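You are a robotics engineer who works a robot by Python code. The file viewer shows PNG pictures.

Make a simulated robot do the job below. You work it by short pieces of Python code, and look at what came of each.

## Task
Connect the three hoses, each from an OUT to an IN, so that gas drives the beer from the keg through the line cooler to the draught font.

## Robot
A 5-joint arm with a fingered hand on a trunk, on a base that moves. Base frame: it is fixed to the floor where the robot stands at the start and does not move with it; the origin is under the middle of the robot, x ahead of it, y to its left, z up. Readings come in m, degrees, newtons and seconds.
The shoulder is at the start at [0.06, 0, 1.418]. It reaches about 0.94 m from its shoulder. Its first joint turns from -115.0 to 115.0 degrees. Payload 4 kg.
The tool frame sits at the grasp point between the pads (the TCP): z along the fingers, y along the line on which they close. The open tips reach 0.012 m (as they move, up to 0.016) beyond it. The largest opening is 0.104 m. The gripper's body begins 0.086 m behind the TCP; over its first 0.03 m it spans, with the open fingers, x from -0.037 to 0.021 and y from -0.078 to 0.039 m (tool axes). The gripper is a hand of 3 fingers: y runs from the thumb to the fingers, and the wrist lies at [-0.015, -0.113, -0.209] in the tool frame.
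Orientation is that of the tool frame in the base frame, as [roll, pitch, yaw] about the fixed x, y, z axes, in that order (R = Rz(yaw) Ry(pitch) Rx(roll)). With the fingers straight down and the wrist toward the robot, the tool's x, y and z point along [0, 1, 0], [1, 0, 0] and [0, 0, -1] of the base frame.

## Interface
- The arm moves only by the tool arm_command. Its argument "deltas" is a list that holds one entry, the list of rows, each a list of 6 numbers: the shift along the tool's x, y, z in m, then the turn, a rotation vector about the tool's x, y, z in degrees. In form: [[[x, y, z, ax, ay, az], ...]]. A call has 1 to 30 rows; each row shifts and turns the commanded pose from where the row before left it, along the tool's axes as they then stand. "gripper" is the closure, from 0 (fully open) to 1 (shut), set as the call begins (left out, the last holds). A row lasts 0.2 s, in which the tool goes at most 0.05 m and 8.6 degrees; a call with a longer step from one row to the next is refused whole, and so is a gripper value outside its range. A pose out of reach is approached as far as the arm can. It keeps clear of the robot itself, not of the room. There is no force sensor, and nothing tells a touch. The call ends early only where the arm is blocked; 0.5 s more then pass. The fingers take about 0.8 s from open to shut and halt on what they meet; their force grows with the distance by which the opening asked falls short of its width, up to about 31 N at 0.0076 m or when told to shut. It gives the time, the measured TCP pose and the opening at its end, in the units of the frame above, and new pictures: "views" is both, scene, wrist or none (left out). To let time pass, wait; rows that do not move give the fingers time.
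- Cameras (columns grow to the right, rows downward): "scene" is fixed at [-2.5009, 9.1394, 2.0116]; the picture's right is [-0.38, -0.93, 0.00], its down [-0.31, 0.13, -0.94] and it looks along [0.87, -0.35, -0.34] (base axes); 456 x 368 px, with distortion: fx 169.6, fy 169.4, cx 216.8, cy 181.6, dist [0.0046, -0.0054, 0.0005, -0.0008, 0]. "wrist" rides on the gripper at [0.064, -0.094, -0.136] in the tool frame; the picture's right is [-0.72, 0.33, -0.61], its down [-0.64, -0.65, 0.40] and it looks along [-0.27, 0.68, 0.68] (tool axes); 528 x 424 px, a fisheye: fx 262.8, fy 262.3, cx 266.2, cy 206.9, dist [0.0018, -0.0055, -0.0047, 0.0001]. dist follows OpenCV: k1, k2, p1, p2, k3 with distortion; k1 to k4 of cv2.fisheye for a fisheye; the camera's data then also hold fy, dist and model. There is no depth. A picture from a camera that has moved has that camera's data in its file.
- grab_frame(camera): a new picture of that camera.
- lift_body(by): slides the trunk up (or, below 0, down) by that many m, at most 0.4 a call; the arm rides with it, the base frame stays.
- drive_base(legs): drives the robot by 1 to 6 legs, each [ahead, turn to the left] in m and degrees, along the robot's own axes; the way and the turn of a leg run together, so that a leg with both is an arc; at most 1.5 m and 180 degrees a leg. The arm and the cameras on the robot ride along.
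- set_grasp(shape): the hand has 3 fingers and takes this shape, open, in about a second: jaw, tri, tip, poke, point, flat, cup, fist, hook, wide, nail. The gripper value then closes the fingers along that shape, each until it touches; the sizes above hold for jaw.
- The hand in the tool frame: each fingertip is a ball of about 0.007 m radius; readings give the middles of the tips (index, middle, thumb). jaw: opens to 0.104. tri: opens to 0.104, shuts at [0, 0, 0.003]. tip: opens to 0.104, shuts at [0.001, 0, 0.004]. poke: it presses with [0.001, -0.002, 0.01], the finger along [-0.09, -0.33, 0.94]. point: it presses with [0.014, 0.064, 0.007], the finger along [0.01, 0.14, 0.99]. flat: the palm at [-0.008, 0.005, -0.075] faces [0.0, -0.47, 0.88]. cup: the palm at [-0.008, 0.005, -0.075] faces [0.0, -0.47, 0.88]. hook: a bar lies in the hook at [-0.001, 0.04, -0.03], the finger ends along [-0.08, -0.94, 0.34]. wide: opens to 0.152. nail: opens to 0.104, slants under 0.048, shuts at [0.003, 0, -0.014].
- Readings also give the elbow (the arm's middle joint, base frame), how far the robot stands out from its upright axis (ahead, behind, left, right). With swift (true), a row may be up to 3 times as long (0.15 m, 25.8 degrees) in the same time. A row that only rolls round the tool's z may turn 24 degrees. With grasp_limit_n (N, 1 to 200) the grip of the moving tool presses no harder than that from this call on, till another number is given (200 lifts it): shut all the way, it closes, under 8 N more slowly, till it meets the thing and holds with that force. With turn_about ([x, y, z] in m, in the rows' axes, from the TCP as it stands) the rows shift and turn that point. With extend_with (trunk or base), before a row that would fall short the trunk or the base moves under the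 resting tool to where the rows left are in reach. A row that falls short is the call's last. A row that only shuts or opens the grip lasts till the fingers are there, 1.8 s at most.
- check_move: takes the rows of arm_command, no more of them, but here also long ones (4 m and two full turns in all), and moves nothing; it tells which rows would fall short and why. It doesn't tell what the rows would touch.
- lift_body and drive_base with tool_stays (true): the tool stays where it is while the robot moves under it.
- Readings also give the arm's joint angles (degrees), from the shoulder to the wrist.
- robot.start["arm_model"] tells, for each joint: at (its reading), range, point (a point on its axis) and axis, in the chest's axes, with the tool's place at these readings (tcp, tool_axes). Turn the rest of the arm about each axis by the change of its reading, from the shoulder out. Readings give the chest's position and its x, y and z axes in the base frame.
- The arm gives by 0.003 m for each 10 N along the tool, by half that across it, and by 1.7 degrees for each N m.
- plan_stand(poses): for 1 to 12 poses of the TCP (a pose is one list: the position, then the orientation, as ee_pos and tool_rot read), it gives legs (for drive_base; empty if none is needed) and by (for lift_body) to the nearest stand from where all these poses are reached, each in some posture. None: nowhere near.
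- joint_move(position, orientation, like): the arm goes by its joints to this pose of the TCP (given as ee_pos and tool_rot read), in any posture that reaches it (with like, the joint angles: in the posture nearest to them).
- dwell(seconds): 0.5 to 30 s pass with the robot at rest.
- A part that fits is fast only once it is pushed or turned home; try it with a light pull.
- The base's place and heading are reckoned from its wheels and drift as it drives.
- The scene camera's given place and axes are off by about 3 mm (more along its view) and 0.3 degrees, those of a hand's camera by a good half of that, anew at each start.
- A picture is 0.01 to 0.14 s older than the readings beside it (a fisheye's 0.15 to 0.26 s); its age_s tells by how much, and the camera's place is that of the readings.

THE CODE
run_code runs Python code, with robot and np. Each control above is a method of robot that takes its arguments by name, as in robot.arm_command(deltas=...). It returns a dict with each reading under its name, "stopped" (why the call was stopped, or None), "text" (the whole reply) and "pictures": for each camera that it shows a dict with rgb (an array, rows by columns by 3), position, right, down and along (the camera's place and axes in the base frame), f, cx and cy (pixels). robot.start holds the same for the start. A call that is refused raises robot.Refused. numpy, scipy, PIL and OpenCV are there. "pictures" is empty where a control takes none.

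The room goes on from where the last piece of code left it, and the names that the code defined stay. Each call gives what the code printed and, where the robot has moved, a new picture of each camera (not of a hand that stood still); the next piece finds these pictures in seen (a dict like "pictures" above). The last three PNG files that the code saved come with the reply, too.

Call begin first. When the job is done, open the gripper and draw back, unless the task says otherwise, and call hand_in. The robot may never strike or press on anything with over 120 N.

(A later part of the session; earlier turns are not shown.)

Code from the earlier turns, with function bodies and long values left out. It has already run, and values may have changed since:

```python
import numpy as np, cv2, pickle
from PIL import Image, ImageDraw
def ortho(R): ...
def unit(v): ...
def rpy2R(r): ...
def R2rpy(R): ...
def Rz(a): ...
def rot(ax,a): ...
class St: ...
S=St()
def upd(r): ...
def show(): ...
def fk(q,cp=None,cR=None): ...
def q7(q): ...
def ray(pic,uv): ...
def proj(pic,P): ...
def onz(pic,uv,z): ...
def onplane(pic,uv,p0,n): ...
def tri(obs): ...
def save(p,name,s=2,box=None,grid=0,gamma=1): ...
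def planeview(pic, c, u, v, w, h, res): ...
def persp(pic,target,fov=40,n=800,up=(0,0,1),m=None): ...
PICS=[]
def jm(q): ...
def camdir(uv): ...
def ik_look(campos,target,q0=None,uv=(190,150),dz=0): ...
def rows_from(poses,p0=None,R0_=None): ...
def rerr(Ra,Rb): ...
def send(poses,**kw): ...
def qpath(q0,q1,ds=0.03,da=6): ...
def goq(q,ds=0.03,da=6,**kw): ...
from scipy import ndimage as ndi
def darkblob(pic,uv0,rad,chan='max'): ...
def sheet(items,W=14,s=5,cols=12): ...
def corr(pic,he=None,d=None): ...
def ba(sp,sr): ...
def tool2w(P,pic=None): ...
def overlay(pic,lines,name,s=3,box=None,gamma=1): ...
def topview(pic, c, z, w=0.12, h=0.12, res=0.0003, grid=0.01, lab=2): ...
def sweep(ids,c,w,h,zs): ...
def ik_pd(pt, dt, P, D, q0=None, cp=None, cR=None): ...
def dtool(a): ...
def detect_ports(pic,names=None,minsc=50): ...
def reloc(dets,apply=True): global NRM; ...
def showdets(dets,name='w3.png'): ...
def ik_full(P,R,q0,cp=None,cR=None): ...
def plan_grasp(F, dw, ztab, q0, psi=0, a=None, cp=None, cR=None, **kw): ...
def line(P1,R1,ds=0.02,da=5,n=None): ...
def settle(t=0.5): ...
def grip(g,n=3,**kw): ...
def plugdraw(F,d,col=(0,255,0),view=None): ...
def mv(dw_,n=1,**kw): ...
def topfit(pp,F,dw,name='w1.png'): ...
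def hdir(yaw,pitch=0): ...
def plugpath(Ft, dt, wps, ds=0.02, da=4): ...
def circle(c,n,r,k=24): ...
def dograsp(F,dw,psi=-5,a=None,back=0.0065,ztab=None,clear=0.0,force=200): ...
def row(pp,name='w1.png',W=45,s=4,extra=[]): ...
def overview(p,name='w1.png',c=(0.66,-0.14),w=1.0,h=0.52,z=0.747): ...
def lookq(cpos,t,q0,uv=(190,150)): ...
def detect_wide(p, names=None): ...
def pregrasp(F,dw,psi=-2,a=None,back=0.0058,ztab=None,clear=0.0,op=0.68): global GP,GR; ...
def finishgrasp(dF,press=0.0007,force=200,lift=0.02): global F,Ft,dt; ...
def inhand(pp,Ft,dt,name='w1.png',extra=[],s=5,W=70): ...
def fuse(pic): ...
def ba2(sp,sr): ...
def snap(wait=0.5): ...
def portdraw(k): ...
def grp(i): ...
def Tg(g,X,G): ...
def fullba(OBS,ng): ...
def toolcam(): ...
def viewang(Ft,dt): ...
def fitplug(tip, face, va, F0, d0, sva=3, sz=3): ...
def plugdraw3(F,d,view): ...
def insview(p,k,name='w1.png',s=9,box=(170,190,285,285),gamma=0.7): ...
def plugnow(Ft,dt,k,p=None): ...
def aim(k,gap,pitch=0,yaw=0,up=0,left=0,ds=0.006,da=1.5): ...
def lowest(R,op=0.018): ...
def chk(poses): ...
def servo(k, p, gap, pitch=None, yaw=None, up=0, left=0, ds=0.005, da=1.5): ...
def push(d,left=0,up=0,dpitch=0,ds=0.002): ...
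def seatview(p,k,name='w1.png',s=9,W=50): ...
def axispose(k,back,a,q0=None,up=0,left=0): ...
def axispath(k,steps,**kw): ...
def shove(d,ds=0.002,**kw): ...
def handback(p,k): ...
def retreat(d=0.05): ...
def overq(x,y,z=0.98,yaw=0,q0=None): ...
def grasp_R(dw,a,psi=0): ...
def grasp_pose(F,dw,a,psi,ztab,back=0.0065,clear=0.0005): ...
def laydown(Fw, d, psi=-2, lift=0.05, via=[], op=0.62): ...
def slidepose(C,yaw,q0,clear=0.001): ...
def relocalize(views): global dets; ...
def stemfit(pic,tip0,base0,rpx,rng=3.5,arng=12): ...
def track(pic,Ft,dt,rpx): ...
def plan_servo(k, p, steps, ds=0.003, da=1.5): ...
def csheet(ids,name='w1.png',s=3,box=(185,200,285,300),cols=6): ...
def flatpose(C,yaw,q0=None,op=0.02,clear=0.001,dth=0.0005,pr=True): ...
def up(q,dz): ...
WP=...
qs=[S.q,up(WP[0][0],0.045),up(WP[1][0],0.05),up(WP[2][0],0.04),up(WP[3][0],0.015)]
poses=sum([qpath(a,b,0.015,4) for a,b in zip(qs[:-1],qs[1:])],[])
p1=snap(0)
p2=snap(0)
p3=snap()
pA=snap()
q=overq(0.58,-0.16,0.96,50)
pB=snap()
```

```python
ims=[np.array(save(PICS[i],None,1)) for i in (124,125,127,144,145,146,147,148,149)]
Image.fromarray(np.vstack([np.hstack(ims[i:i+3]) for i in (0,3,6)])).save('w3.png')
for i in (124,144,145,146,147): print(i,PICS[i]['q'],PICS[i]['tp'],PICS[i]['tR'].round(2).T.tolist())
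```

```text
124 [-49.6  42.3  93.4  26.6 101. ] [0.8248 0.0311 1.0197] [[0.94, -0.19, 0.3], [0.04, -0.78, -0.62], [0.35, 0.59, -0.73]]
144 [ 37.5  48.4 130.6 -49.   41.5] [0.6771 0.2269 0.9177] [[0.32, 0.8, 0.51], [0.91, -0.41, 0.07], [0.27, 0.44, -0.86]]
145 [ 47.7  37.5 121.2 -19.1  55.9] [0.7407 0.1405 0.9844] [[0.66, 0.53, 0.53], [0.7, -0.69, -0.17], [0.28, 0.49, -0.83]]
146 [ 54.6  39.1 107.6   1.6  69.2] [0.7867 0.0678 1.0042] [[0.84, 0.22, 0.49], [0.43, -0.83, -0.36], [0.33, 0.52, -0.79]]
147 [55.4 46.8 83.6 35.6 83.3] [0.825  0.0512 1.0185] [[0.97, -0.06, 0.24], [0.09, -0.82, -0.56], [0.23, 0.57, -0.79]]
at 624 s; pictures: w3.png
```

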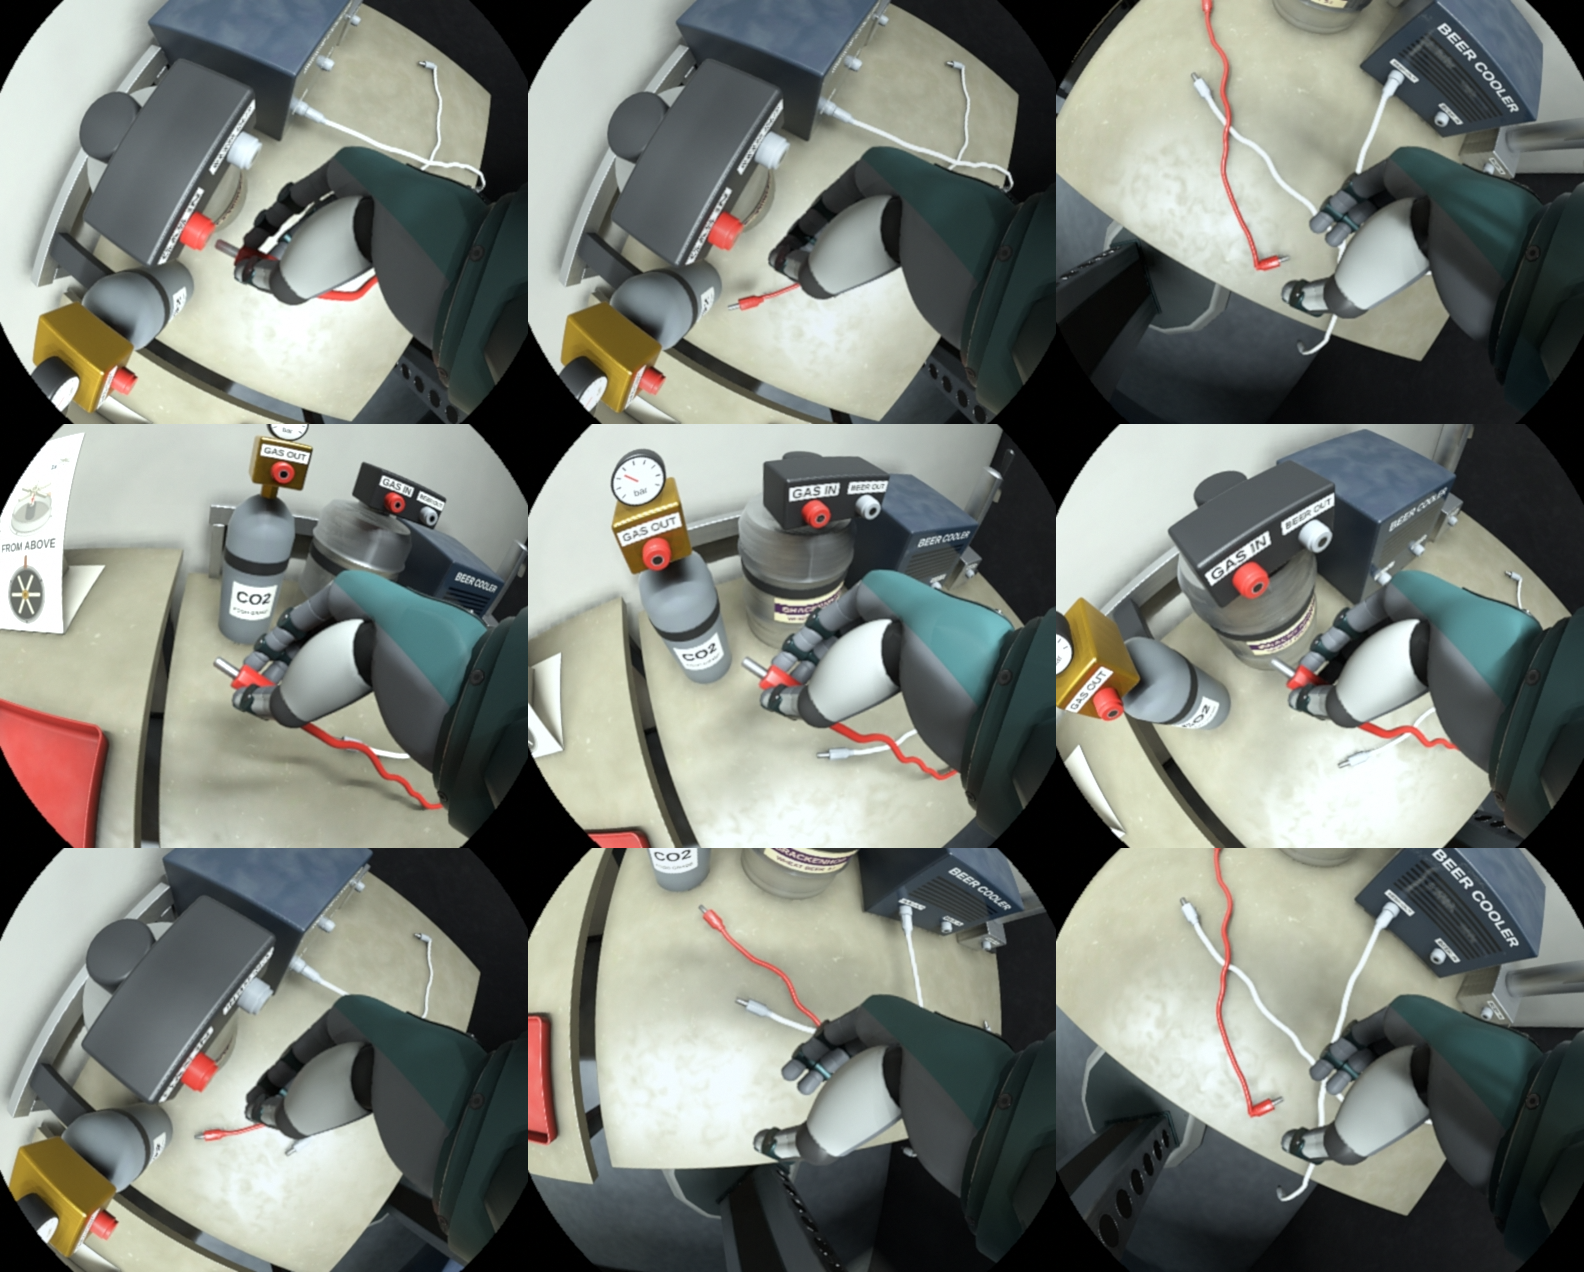

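```python
from scipy.optimize import minimize
def elastica(X,h,pitch,B,L=0.455,lp=0.028,n=24):
    ds=L/n; th0=np.radians(pitch)
    def pts(th):
        p0=np.array([lp*np.cos(th0),h-lp*np.sin(th0)])
        return np.vstack([p0,p0+np.cumsum(np.c_[np.cos(th),-np.sin(th)]*ds,0)])
    def E(th):
        k=np.diff(np.r_[th0,th]); w=np.r_[2,np.ones(n-1)]; P=pts(th)
        return (B/ds*0.5*(w*k**2).sum()+ds*((P[1:,1]+P[:-1,1])/2).sum())*100
    cons=[dict(type='eq',fun=lambda th:(pts(th)[-1]-[X,0])*10),dict(type='ineq',fun=lambda th:pts(th)[1:-1,1]*10)]
    s=minimize(E,np.radians(np.interp(np.linspace(0,1,n),[0,.4,1],[pitch,70,10])),constraints=cons,method='SLSQP',options=dict(maxiter=400))
    return s.fun/100,pts(s.x)
for B in (5e-4,2e-3):
    for X in (0.10,0.18,0.24,0.30,0.34,0.37,0.385):
        o=[]
        for pitch in (0,15):
            e0=elastica(X,0.272,pitch,B)[0]; e1=elastica(X,0.272,pitch+2,B)[0]; e2=elastica(X+0.002,0.272,pitch,B)[0]
            o.append('M/w %.4f H/w %.3f'%(-(e1-e0)/np.radians(2),(e2-e0)/0.002))
        print(B,X,o)
```

```text
0.0005 0.1 ['M/w 0.0208 H/w -0.083', 'M/w 0.0191 H/w -0.082']
0.0005 0.18 ['M/w 0.0211 H/w -0.087', 'M/w 0.0193 H/w -0.089']
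0.0005 0.24 ['M/w 0.0220 H/w -0.074', 'M/w 0.0199 H/w -0.079']
0.0005 0.3 ['M/w 0.0238 H/w -0.024', 'M/w 0.0207 H/w -0.032']
0.0005 0.34 ['M/w 0.0258 H/w 0.063', 'M/w 0.0214 H/w 0.051']
0.0005 0.37 ['M/w 0.0276 H/w 0.184', 'M/w 0.0218 H/w 0.171']
0.0005 0.385 ['M/w 0.0316 H/w 0.434', 'M/w 0.0222 H/w 0.311']
0.002 0.1 ['M/w 0.0288 H/w -0.185', 'M/w 0.0314 H/w -0.183']
0.002 0.18 ['M/w 0.0289 H/w -0.248', 'M/w 0.0318 H/w -0.252']
0.002 0.24 ['M/w 0.0311 H/w -0.278', 'M/w 0.0330 H/w -0.287']
0.002 0.3 ['M/w 0.0353 H/w -0.235', 'M/w 0.0343 H/w -0.250']
0.002 0.34 ['M/w 0.0393 H/w -0.120', 'M/w 0.0350 H/w -0.138']
0.002 0.37 ['M/w 0.0394 H/w -0.011', 'M/w 0.0340 H/w -0.004']
0.002 0.385 ['M/w 0.0451 H/w 0.332', 'M/w 0.0329 H/w 0.124']
at 624 s; pictures: none, as the robot has not moved
```

```python
qa,Pa,Ra=flatpose((0.698,0.238),88,dth=0.001,op=0.017)
goq(up(qa,0.15)); goq(up(qa,0.025),ds=0.02); settle()
p=snap()
Image.fromarray(topview(p,(0.70,0.24),0.7505,0.10,0.10,0.000125,0.01,1)).save('w1.png')
```

```text
[ 35.4  72.6 105.5 -39.1  14.8] a 9.7 cost 0.0 tips z [0.011 0.008 0.009]
  err mm [-1.3  1.5 -1.3] deg [-0.04  0.22  0.13]
t 628.0 p [0.6965 0.2401 0.9035] rpy [177.2, -9.6, 88.6] q [ 35.2  47.5 120.9 -29.1  14.9] op 0.0379 base [ 0.1509  0.0872 45.1   ] chest [0.1514 0.0851 1.2399]
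  err mm [ 0.4 -1.9 -1.9] deg [-0.14  0.22 -0.07]
t 630.2 p [0.6982 0.2368 0.7779] rpy [177.2, -9.5, 88.4] q [ 35.5  68.5 108.5 -37.7  14.6] op 0.0379 base [ 0.1509  0.0872 45.1   ] chest [0.1514 0.0851 1.2399]
pic 171
at 631 s; pictures: scene, wrist, w1.png
```

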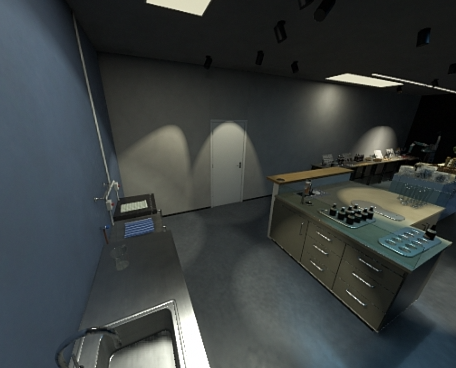

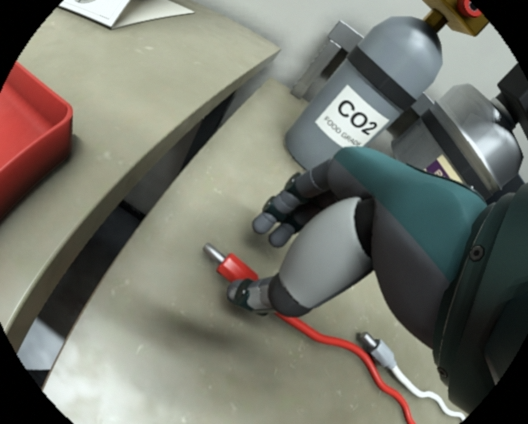

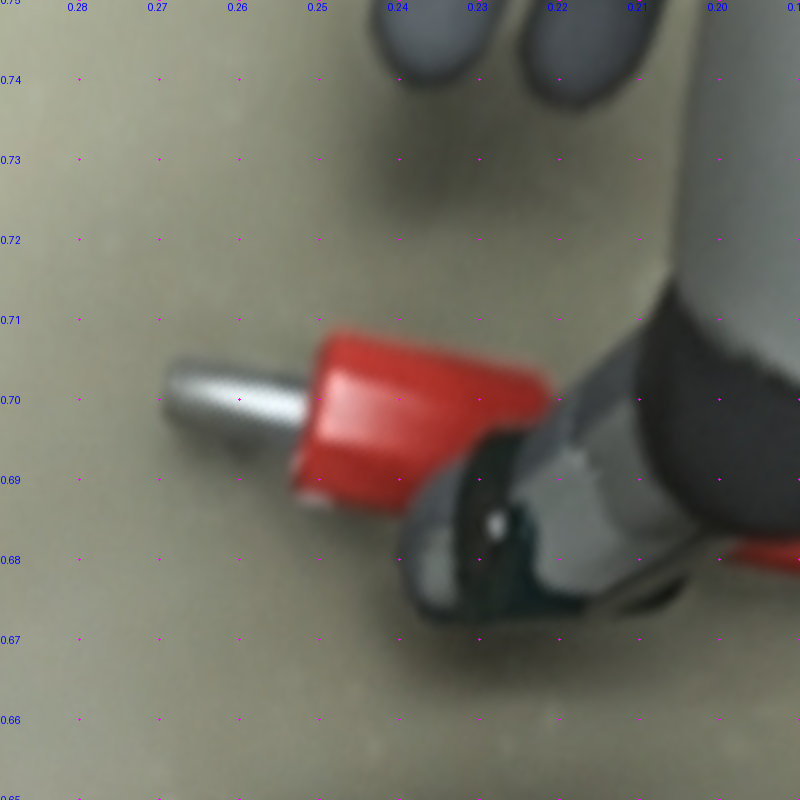

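```python
F=np.array([0.6985,0.2510,0.7505]); dw=hdir(80); C=F-0.0128*dw
qa,Pa,Ra=flatpose(C,81,dth=0.001,op=0.017,clear=0.0005)
send(line(Pa+[0,0,0.006],Ra,ds=0.006,da=2),gripper=0.7); send(line(Pa,Ra,ds=0.003)); r=settle(); print('tips z',tool2w(r['fingertips'])[:,2])
p1=snap(0); Ft=p1['tR'].T@(F-p1['tp']); dt=p1['tR'].T@dw; print(Ft,dt)
row([p1],W=45,s=8)
```

```text
[ 35.8  74.2 106.9 -45.7  23.1] a 16.1 cost 0.0 tips z [0.0123 0.0075 0.0085]
  err mm [0.5 0.5 0.8] deg [-0.12 -0.08  0.13]
  err mm [ 0.6 -0.5 -0.3] deg [-0.22 -0.06  0.13]
tips z [0.7544 0.7493 0.7491]
pic 172
[ 0.011  -0.0006  0.0083] [0.9609 0.0211 0.2759]
at 634 s; pictures: scene, wrist, w1.png
```

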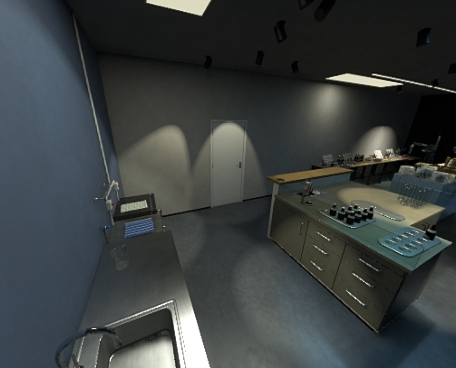

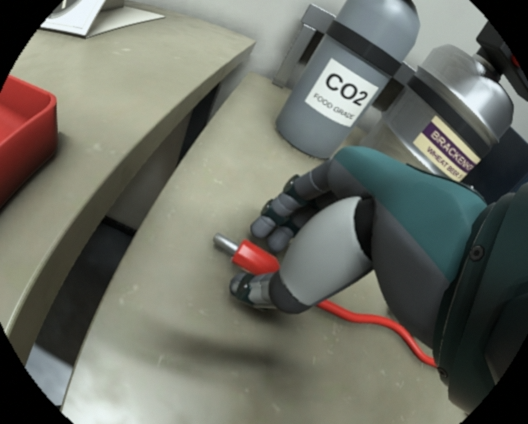

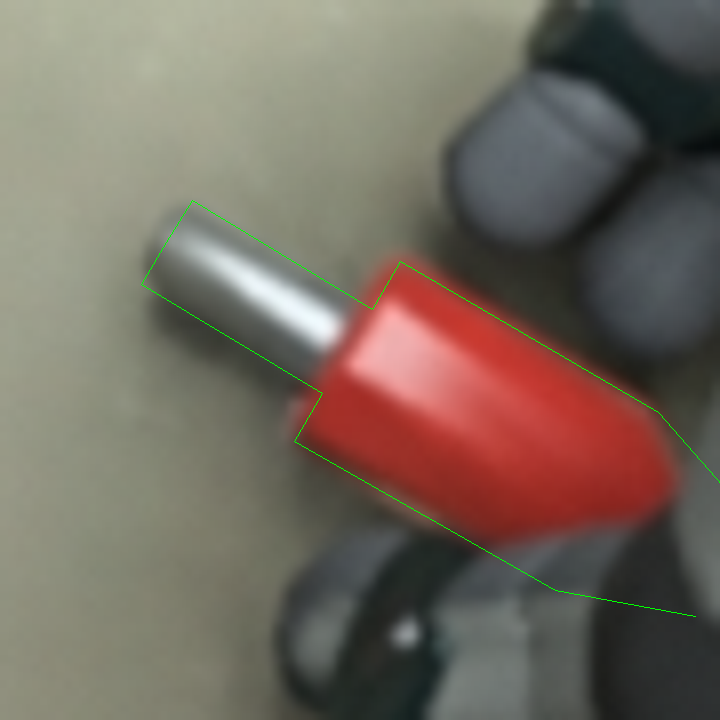

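```python
grip(1,6,grasp_limit_n=3); p1=snap(0)
qs=[S.q]+[flatpose(C+np.array(o),y,dth=0.0003,op=0.016,clear=c)[0] for y,c,o in [(88,0.0005,(-0.004,0,0)),(95,0.0003,(-0.010,0,0)),(102,0.0,(-0.018,0,0))]]
send(sum([qpath(a,b,0.004,2) for a,b in zip(qs[:-1],qs[1:])],[])); r=settle(); print('tips z',tool2w(r['fingertips'])[:,2],S.op,np.array(r['fingertips']).ravel())
p2=snap(0); Ft=np.array([0.0118,-0.0005,0.0022]); dt=dtool(1)
row([p1,p2],W=45,s=8)
```

```text
opening 0.0128 [ 0.0056  0.0132  0.0043 -0.0114  0.0127  0.0037 -0.0003 -0.0156  0.0025]
pic 173
[ 35.3  73.2 106.8 -42.6  14.9] a 10.1 cost 0.0 tips z [0.0106 0.0075 0.0078]
[ 34.6  72.  106.8 -38.7   7. ] a 4.5 cost 0.0 tips z [0.0088 0.0073 0.0076]
[ 33.9  71.3 107.2 -36.5  -0.9] a -0.5 cost 0.0 tips z [0.007  0.007  0.0073]
  err mm [ 1.3 -0.5 -0.6] deg [ 0.27 -0.18 -0.09]
tips z [0.7478 0.7476 0.7491] 0.0128 [ 0.0067  0.0139  0.0044 -0.011   0.0143  0.0047 -0.0003 -0.0156  0.0025]
pic 174
at 640 s; pictures: scene, wrist, w1.png
```

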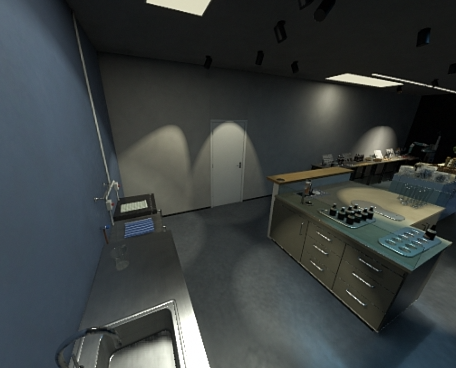

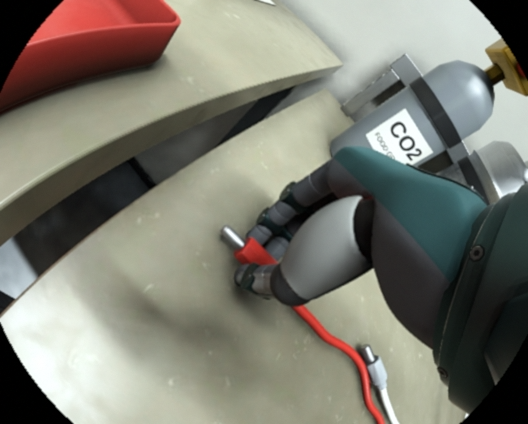

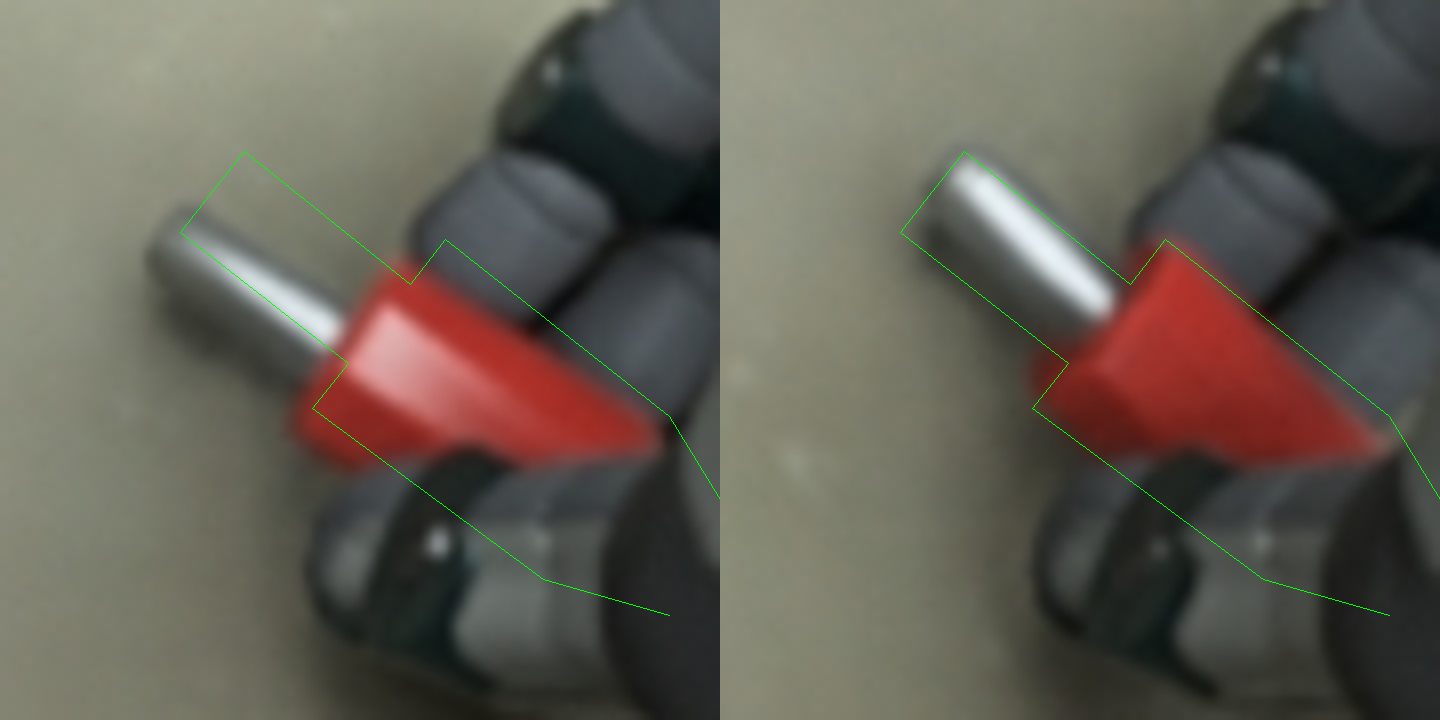

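```python
mv([0,0,0.0004],1)
grip(1,4,grasp_limit_n=200); p1=snap(0)
mv([0,0,0.02],2); p2=snap(0.5); print(S.op,np.array(S.r['fingertips']).ravel())
p3=snap(4); print(S.op,np.array(S.r['fingertips']).ravel())
row([p1,p2,p3],W=40,s=7)
```

```text
opening 0.0098 [ 0.0082  0.0111  0.0044 -0.0119  0.0121  0.0039 -0.0007 -0.0141  0.0035]
pic 175
pic 176
0.0094 [ 0.0082  0.0111  0.0044 -0.0119  0.0121  0.0039  0.0006 -0.0152  0.0028]
pic 177
0.0091 [ 0.0058  0.0119  0.0036 -0.0108  0.0112  0.0049  0.0007 -0.0138  0.0031]
at 647 s; pictures: scene, wrist, w1.png
```

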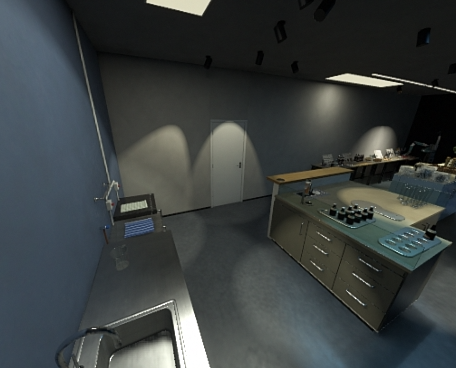

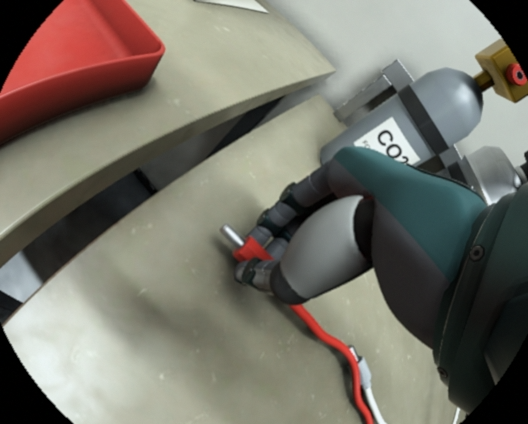

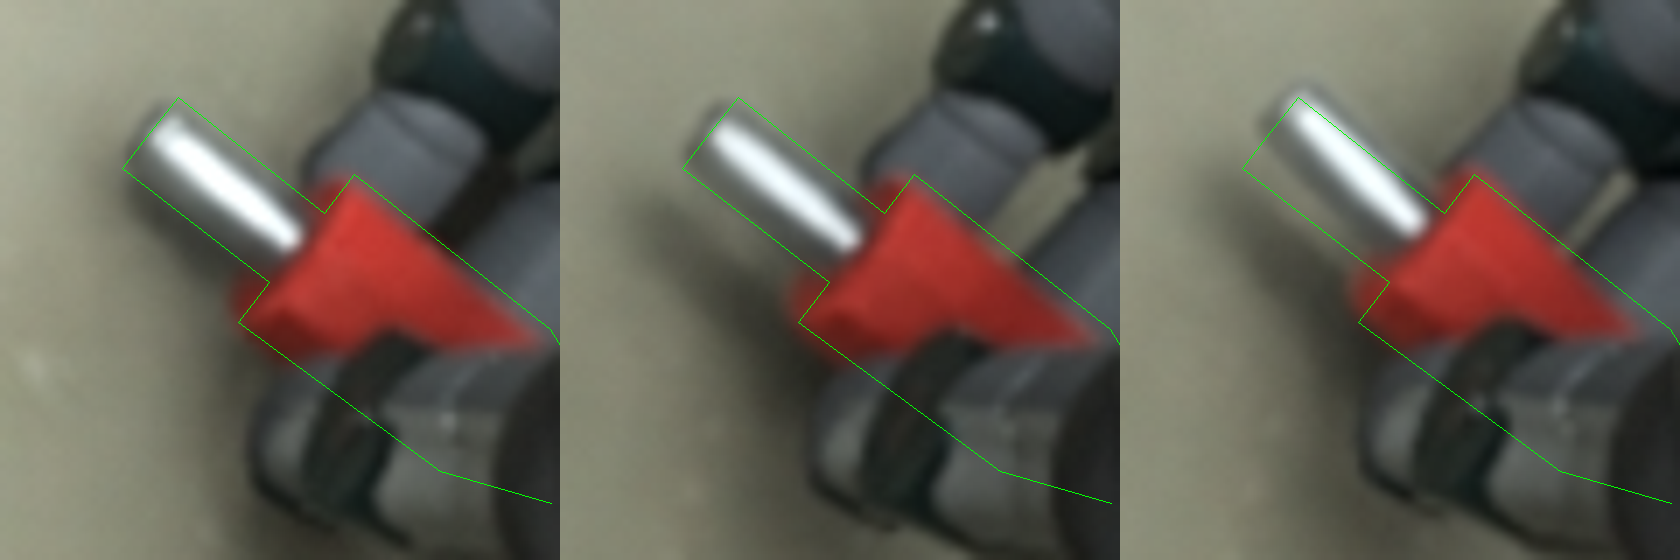

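```python
pp=[]
for i in range(6):
    p=snap(2.5); pp.append(p); print(S.r['time'] if 'time' in S.r else '',S.op,np.array(S.r['fingertips']).ravel()); track(p,Ft,dt,4.9)
Image.fromarray(np.vstack([np.hstack([np.array(inhand(p,Ft,dt,None,[],6,45)) for p in pp[i:i+3]]) for i in (0,3)])).save('w1.png')
```

```text
pic 178
 0.0085 [ 0.0058  0.0119  0.0036 -0.0105  0.0128  0.0044 -0.0006 -0.0131  0.0029]
track: dang 12 off -3.5 score 0.06 -> dy -6.9 mm, rot y 17.2 z -1.1
pic 179
 0.0084 [ 0.0058  0.0119  0.0036 -0.0098  0.011   0.0039  0.0003 -0.0136  0.0034]
track: dang 1 off -3.5 score 0.32 -> dy -2.9 mm, rot y 0.7 z -0.0
pic 180
 0.0084 [ 0.0058  0.0119  0.0036 -0.0098  0.011   0.0039  0.0003 -0.0136  0.0034]
track: dang -1 off -3.5 score 0.35 -> dy -2.2 mm, rot y -2.5 z 0.1
pic 181
 0.0083 [ 0.0062  0.0114  0.0039 -0.0109  0.0099  0.0037  0.0023 -0.0137  0.0033]
track: dang 5 off -2.8 score 0.23 -> dy -3.7 mm, rot y 7.2 z -0.4
pic 182
 0.0084 [ 0.0068  0.0113  0.0035 -0.0118  0.0118  0.0037  0.0003 -0.0141  0.0039]
track: dang 3 off -3.5 score 0.27 -> dy -3.6 mm, rot y 3.9 z -0.2
pic 183
 0.0084 [ 0.0068  0.0113  0.0035 -0.0115  0.0096  0.0043  0.0003 -0.0141  0.0039]
track: dang 3 off -3.5 score 0.25 -> dy -3.6 mm, rot y 3.9 z -0.2
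at 663 s; pictures: scene, wrist, w1.png
```

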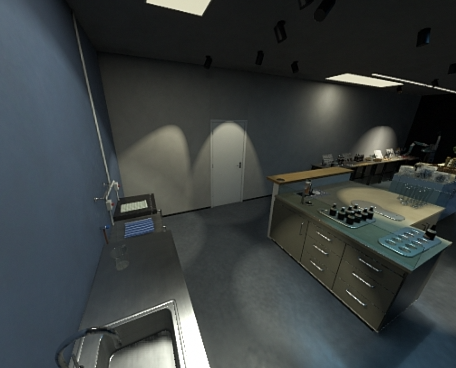

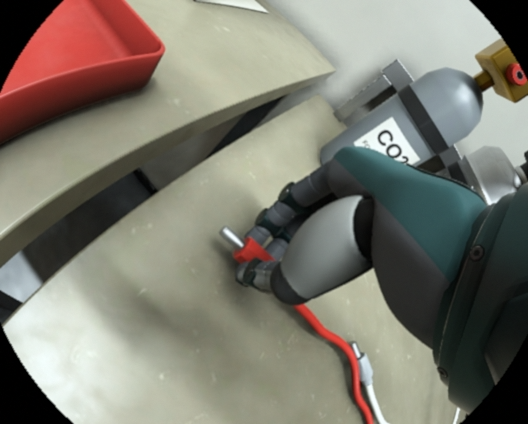

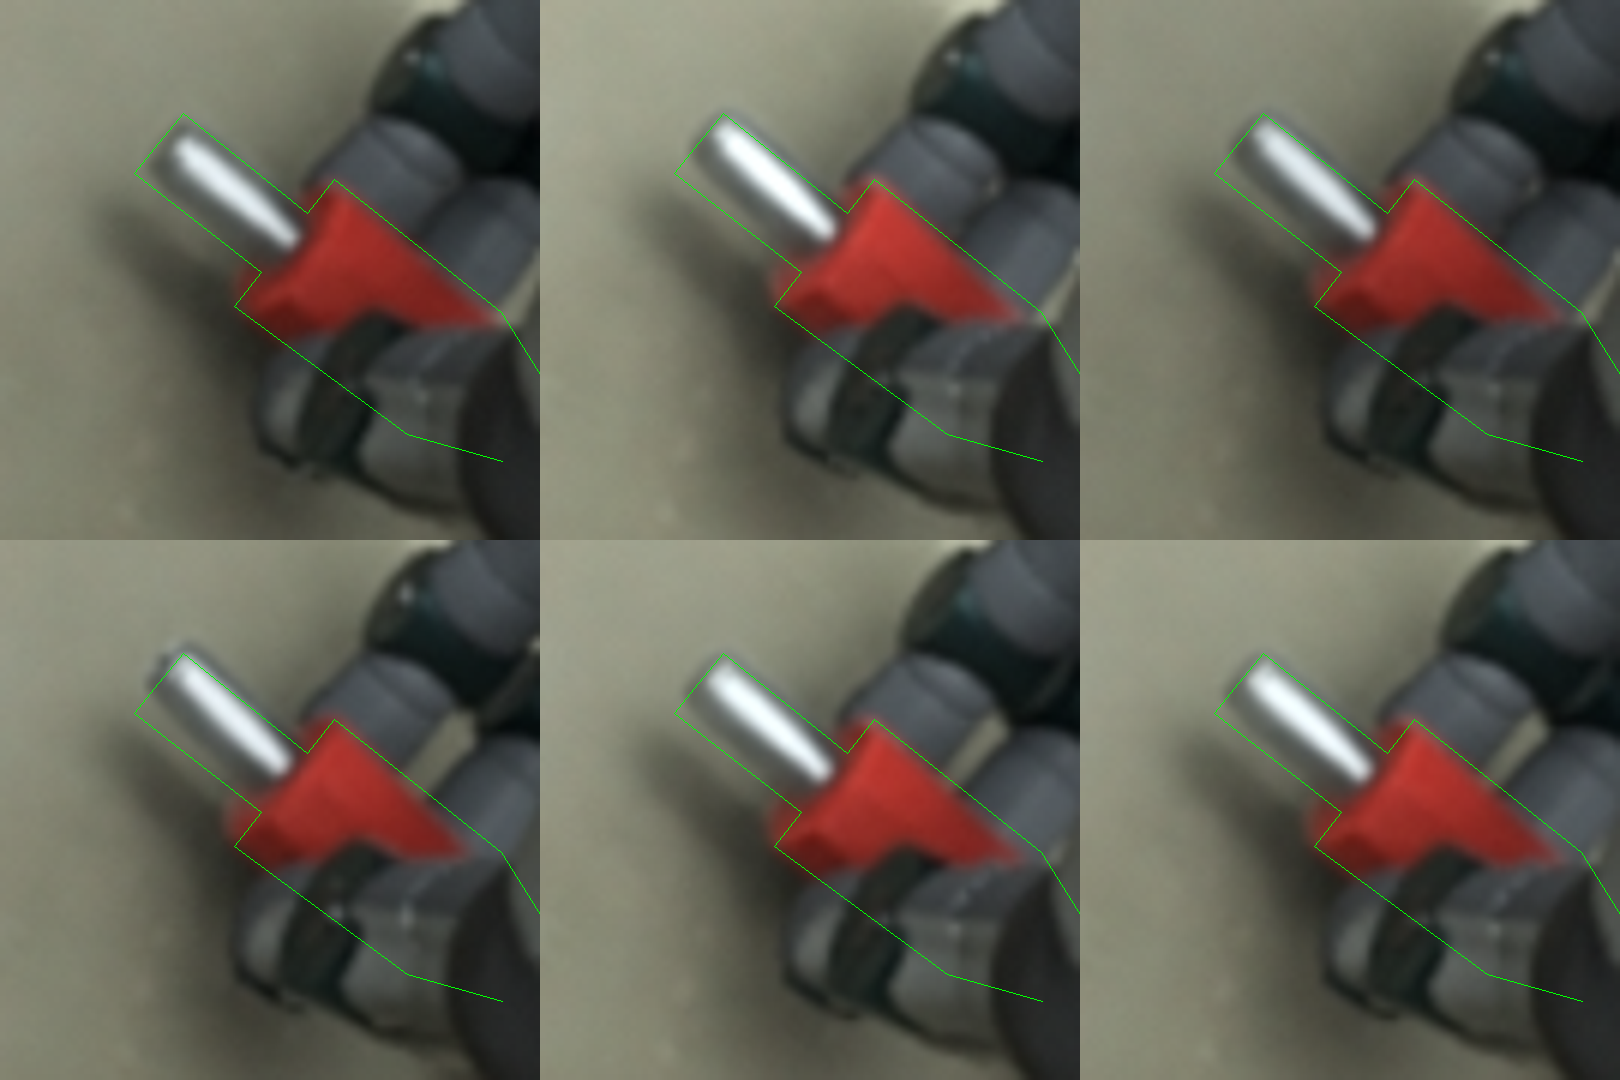

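```python
def chatter(n=4,w=0.5):
    A=[]
    for i in range(n):
        upd(robot.dwell(seconds=w)); a=np.array(robot.grab_frame(camera='wrist')['pictures']['wrist']['rgb']).astype(np.float32).mean(2)
        a=ndi.gaussian_filter(a,0.8)[215:285,215:290]; A.append(a/a.mean()*100)
    A=np.array(A); return A.std(0)
maps=[]
for f in (200,24,18,14,10):
    upd(robot.arm_command(deltas=[[[0]*6]*3],gripper=1,grasp_limit_n=f)); s=chatter(); maps.append(s); print(f,S.op,'mean std %.2f, 98%% %.2f'%(s.mean(),np.percentile(s,98)))
Image.fromarray(np.clip(np.hstack(maps)*20,0,255).astype(np.uint8)).resize((75*5*4,70*4)).save('w2.png')
p=snap(0); row([p],W=40,s=8)
```

```text
200 0.0084 mean std 0.34, 98% 0.78
24 0.0096 mean std 3.62, 98% 22.48
18 0.0097 mean std 0.63, 98% 2.75
14 0.0095 mean std 0.39, 98% 0.89
10 0.011 mean std 0.32, 98% 0.63
pic 184
at 677 s; pictures: scene, wrist, w2.png, w1.png
```

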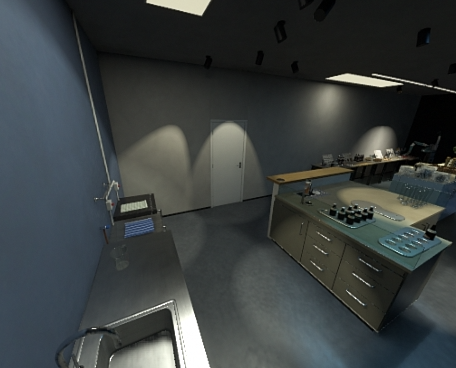

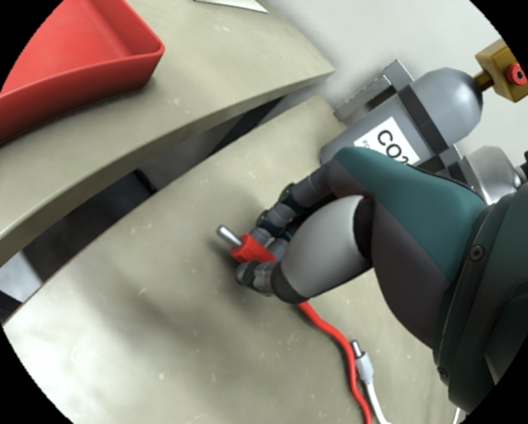

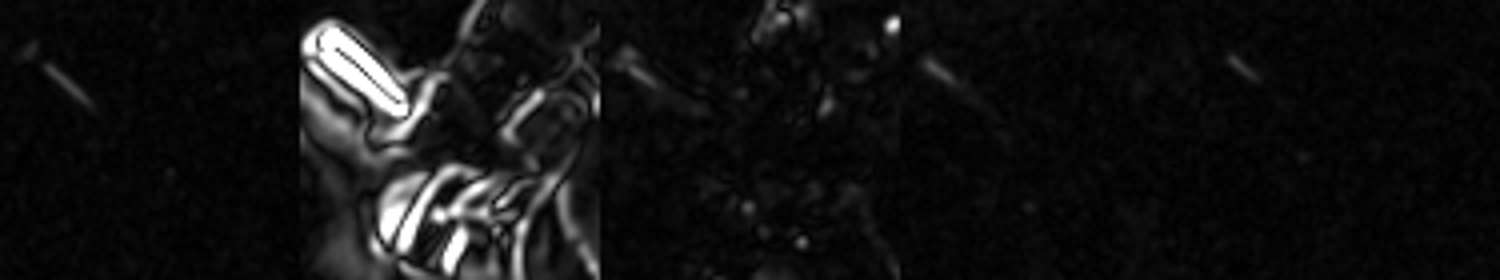

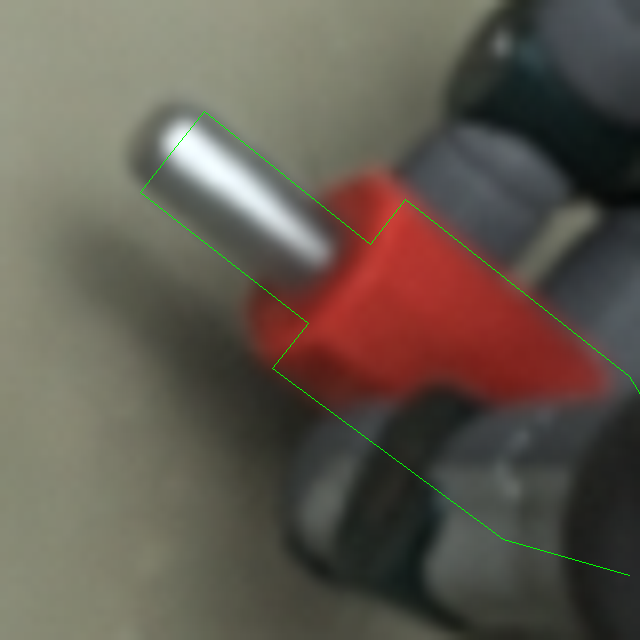

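```python
Fc,dc=fitplug(np.array([221.0,229.4]),np.array([239.3,244.3]),17,Ft,dt)
qa,Pa,Ra=flatpose(C+np.array([-0.018,0,0]),102,dth=0.0003,op=0.016,clear=0.0003)
upd(robot.arm_command(deltas=[[[0]*6]*2],gripper=1,grasp_limit_n=3))
send(line(Pa,Ra,ds=0.004)); r=settle(); print('tips z',tool2w(r['fingertips'])[:,2],S.op,np.array(r['fingertips']).ravel())
p1=snap(0); grip(0.85,4); p2=snap()
row([p1,p2],W=40,s=8)
```

```text
F [13.3861 -0.4053  1.7743] rot y,z [ 4.5 -2.2] view angle 20.8 res [-1.9 -1.7  2.6  2.1  1.3  0.8 -0.7  0.3  0.5]
[ 33.9  71.2 107.3 -36.5  -0.8] a -0.5 cost 0.0 tips z [0.0073 0.0073 0.0076]
  err mm [ 1.4 -1.2  2.3] deg [ 0.17 -0.2  -0.29]
tips z [0.7513 0.7516 0.7518] 0.0128 [ 0.0063  0.0117  0.0039 -0.0121  0.012   0.0037 -0.0002 -0.0147  0.0029]
pic 185
opening 0.0138 [ 0.006   0.0125  0.0047 -0.0114  0.0126  0.004  -0.0001 -0.0172  0.0031]
pic 186
at 681 s; pictures: scene, wrist, w1.png
```

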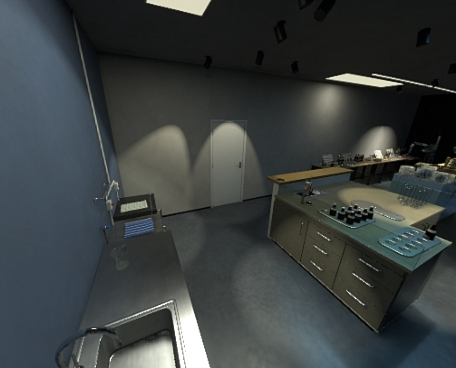

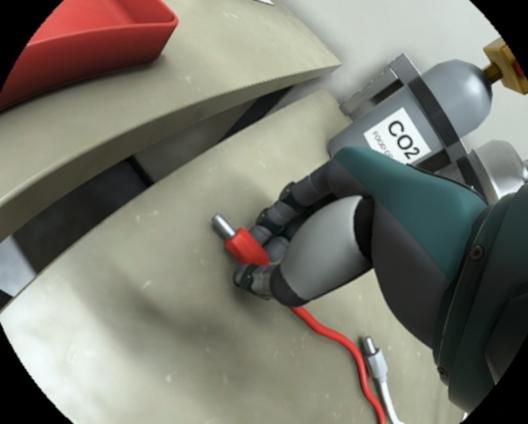

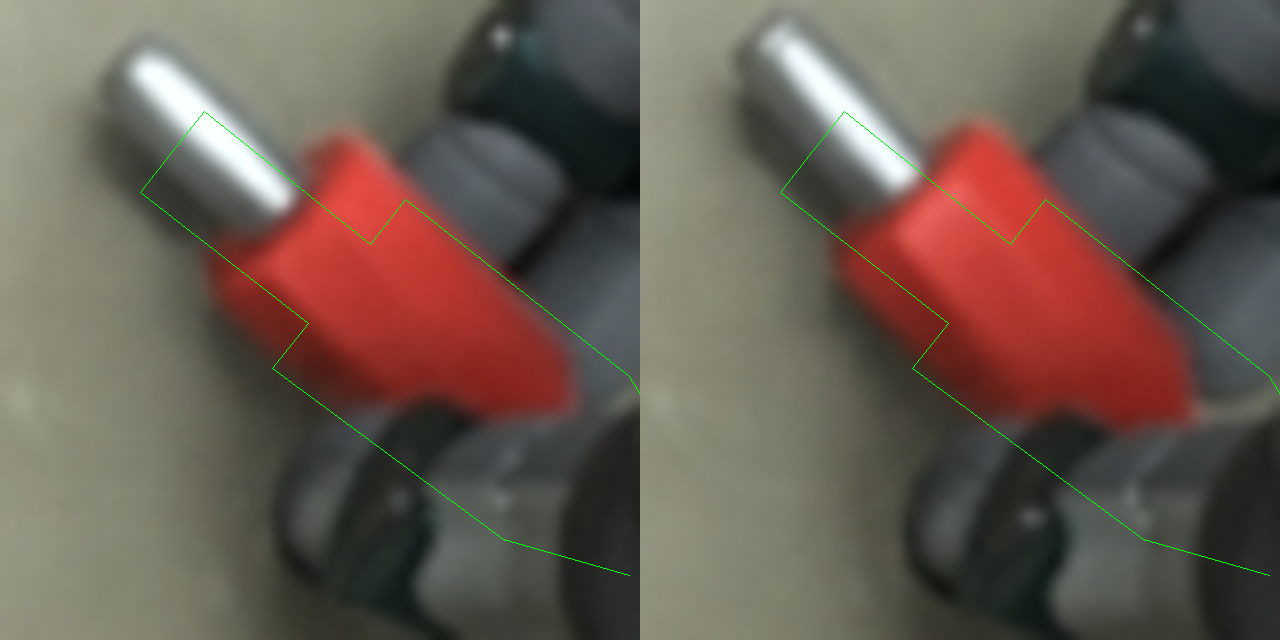

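```python
def tablefit(p,tip,face,z=0.7503):
    a=onz(p,np.array(tip,float),z); b=onz(p,np.array(face,float),z); d=unit(a-b); print('F',b,'dir',np.degrees(np.arctan2(d[1],d[0])).round(1),'stem',np.linalg.norm(a-b).round(4)); 
    print('in hand',(p['tR'].T@(b-p['tp'])).round(4),(p['tR'].T@d).round(3)); return b,d
F,dw=tablefit(p2,(200+127/8-.5,212+38/8-.5),(200+262/8-.5,212+198/8-.5))
grip(0.80,3)
C=F-0.0118*dw
qa,Pa,Ra=flatpose(C,97,dth=0.0003,op=0.02,clear=0.0005)
send(line(Pa,Ra,ds=0.002,da=2)); r=settle(); print('tips z',tool2w(r['fingertips'])[:,2])
p1=snap(0); Ft=np.array([0.0108,-0.0005,0.0025]); dt=dtool(2); row([p1],W=40,s=8)
```

```text
F [0.678  0.2586 0.7503] dir 89.1 stem 0.0175
in hand [0.0208 0.0027 0.0042] [ 0.976  0.219 -0.003]
opening 0.0206 [ 0.0057  0.0165  0.0047 -0.0108  0.0179  0.0052  0.0006 -0.0182  0.0033]
[ 33.4  71.7 107.7 -38.7   6. ] a 3.8 cost 0.0 tips z [0.0088 0.0075 0.0078]
  err mm [-1.2 -0.5  0.4] deg [-0.11  0.15  0.27]
tips z [0.7506 0.7487 0.75  ]
pic 187
at 684 s; pictures: scene, wrist, w1.png
```

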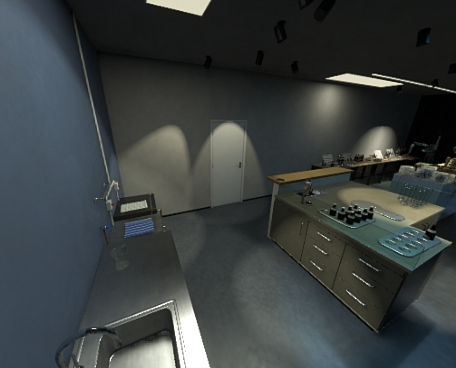

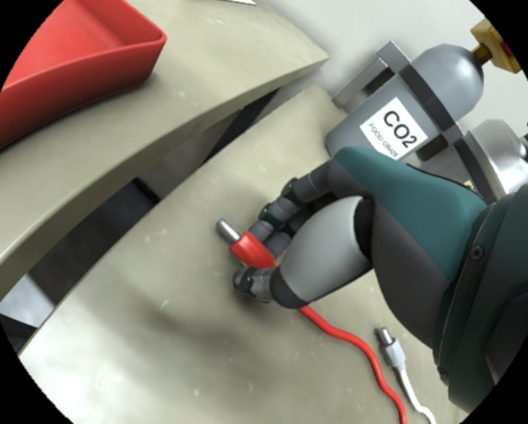

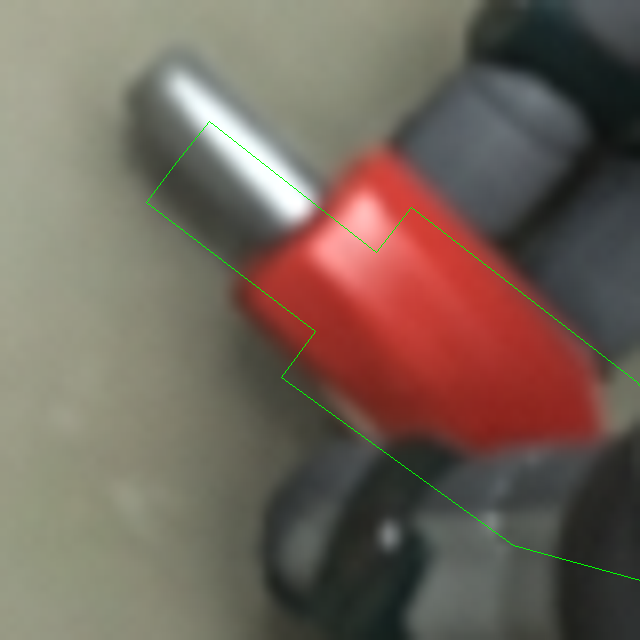

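```python
px=lambda x,y,s=8,W=40:(240-W+x/s-.5,252-W+y/s-.5)
F,dw=tablefit(p1,px(160,72),px(295,228))
grip(0.70,3); p2=snap()
Image.fromarray(topview(p2,(0.68,0.255),0.7503,0.08,0.08,0.0001,0.01,1)).save('w2.png'); row([p2],W=40,s=8)
```

```text
F [0.677  0.2647 0.7503] dir 82.5 stem 0.0173
in hand [0.017  0.0024 0.0041] [0.964 0.258 0.069]
opening 0.0322 [ 0.0064  0.0232  0.0039 -0.0112  0.0221  0.0042  0.0002 -0.0259  0.0027]
pic 188
at 686 s; pictures: scene, wrist, w2.png, w1.png
```

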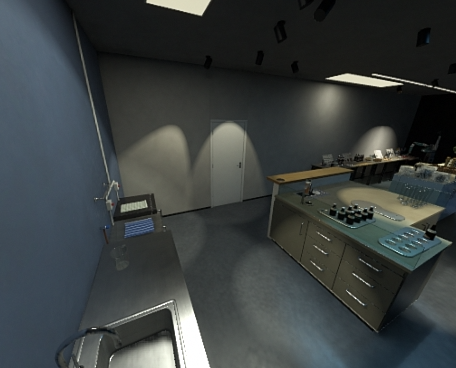

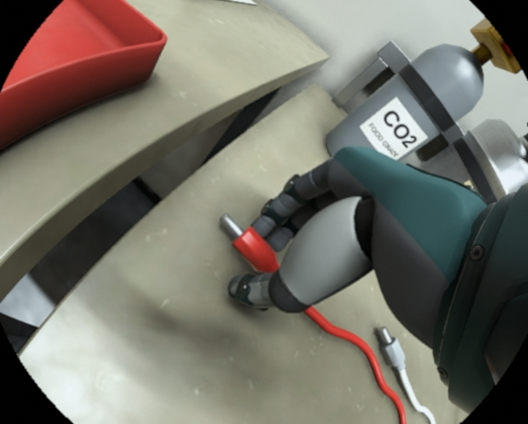

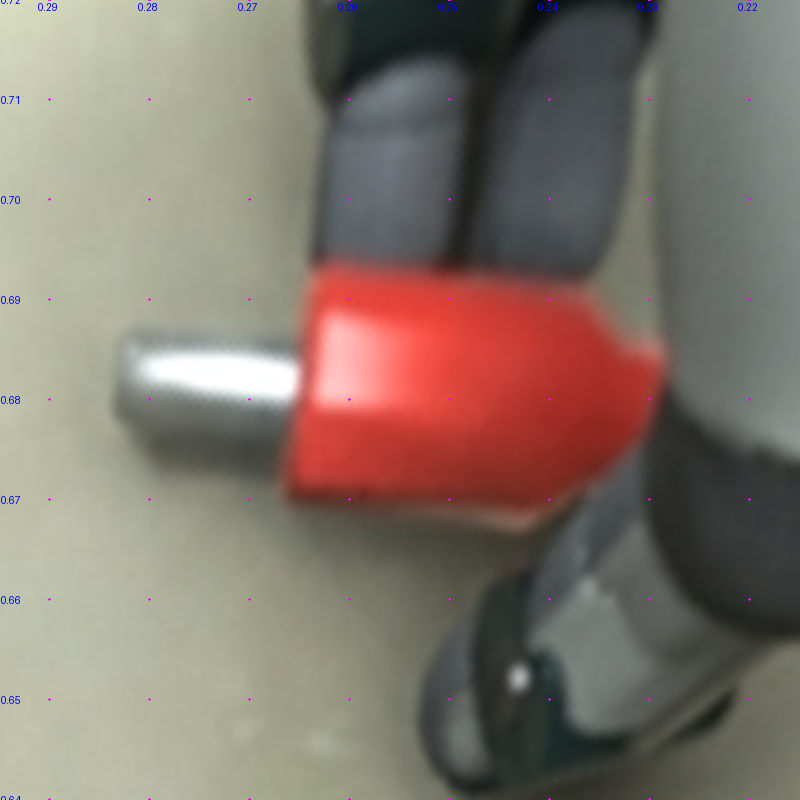

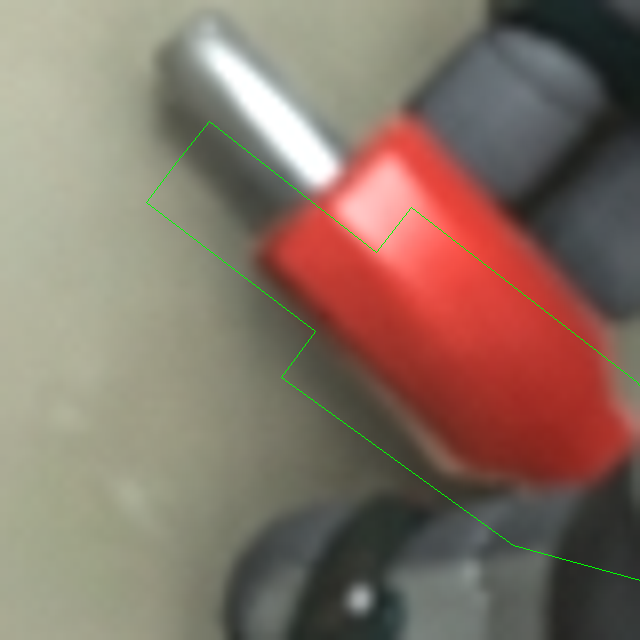

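```python
F=np.array([0.6815,0.2650,0.7503]); dw=hdir(85); C=F-0.0118*dw
qa,Pa,Ra=flatpose(C,86,dth=0.0008,op=0.02,clear=0.0006)
send(line(Pa,Ra,ds=0.002,da=3)); r=settle(); print('tips z',tool2w(r['fingertips'])[:,2])
p1=snap(0)
grip(1,6,grasp_limit_n=3); p2=snap(0)
qs=[S.q]+[flatpose(C+np.array(o),y,dth=0.0003,op=0.016,clear=c,pr=False)[0] for y,c,o in [(92,0.0005,(-0.001,0,0)),(97,0.0003,(-0.002,0,0)),(101.5,0.0001,(-0.003,0,0))]]
send(sum([qpath(a,b,0.004,2) for a,b in zip(qs[:-1],qs[1:])],[])); r=settle(); print('tips z',tool2w(r['fingertips'])[:,2],S.op,np.array(r['fingertips']).ravel())
p3=snap(0); dt=dtool(1.5); row([p1,p2,p3],W=40,s=7)
```

```text
[ 33.7  73.3 108.4 -44.5  19.5] a 13.2 cost 0.0 tips z [0.0116 0.0076 0.0084]
  err mm [ 0.7 -0.7  0.6] deg [ 0.26  0.27 -0.49]
tips z [0.7543 0.7499 0.7507]
pic 189
opening 0.0136 [ 0.0068  0.0116  0.0038 -0.0109  0.0124  0.0041 -0.0001 -0.0183  0.0034]
pic 190
  err mm [0.5 1.4 1. ] deg [-0.03 -0.01  0.17]
tips z [0.7498 0.7498 0.7507] 0.0126 [ 0.0067  0.0134  0.0045 -0.0109  0.0124  0.0041  0.0008 -0.0169  0.0027]
pic 191
at 693 s; pictures: scene, wrist, w1.png
```

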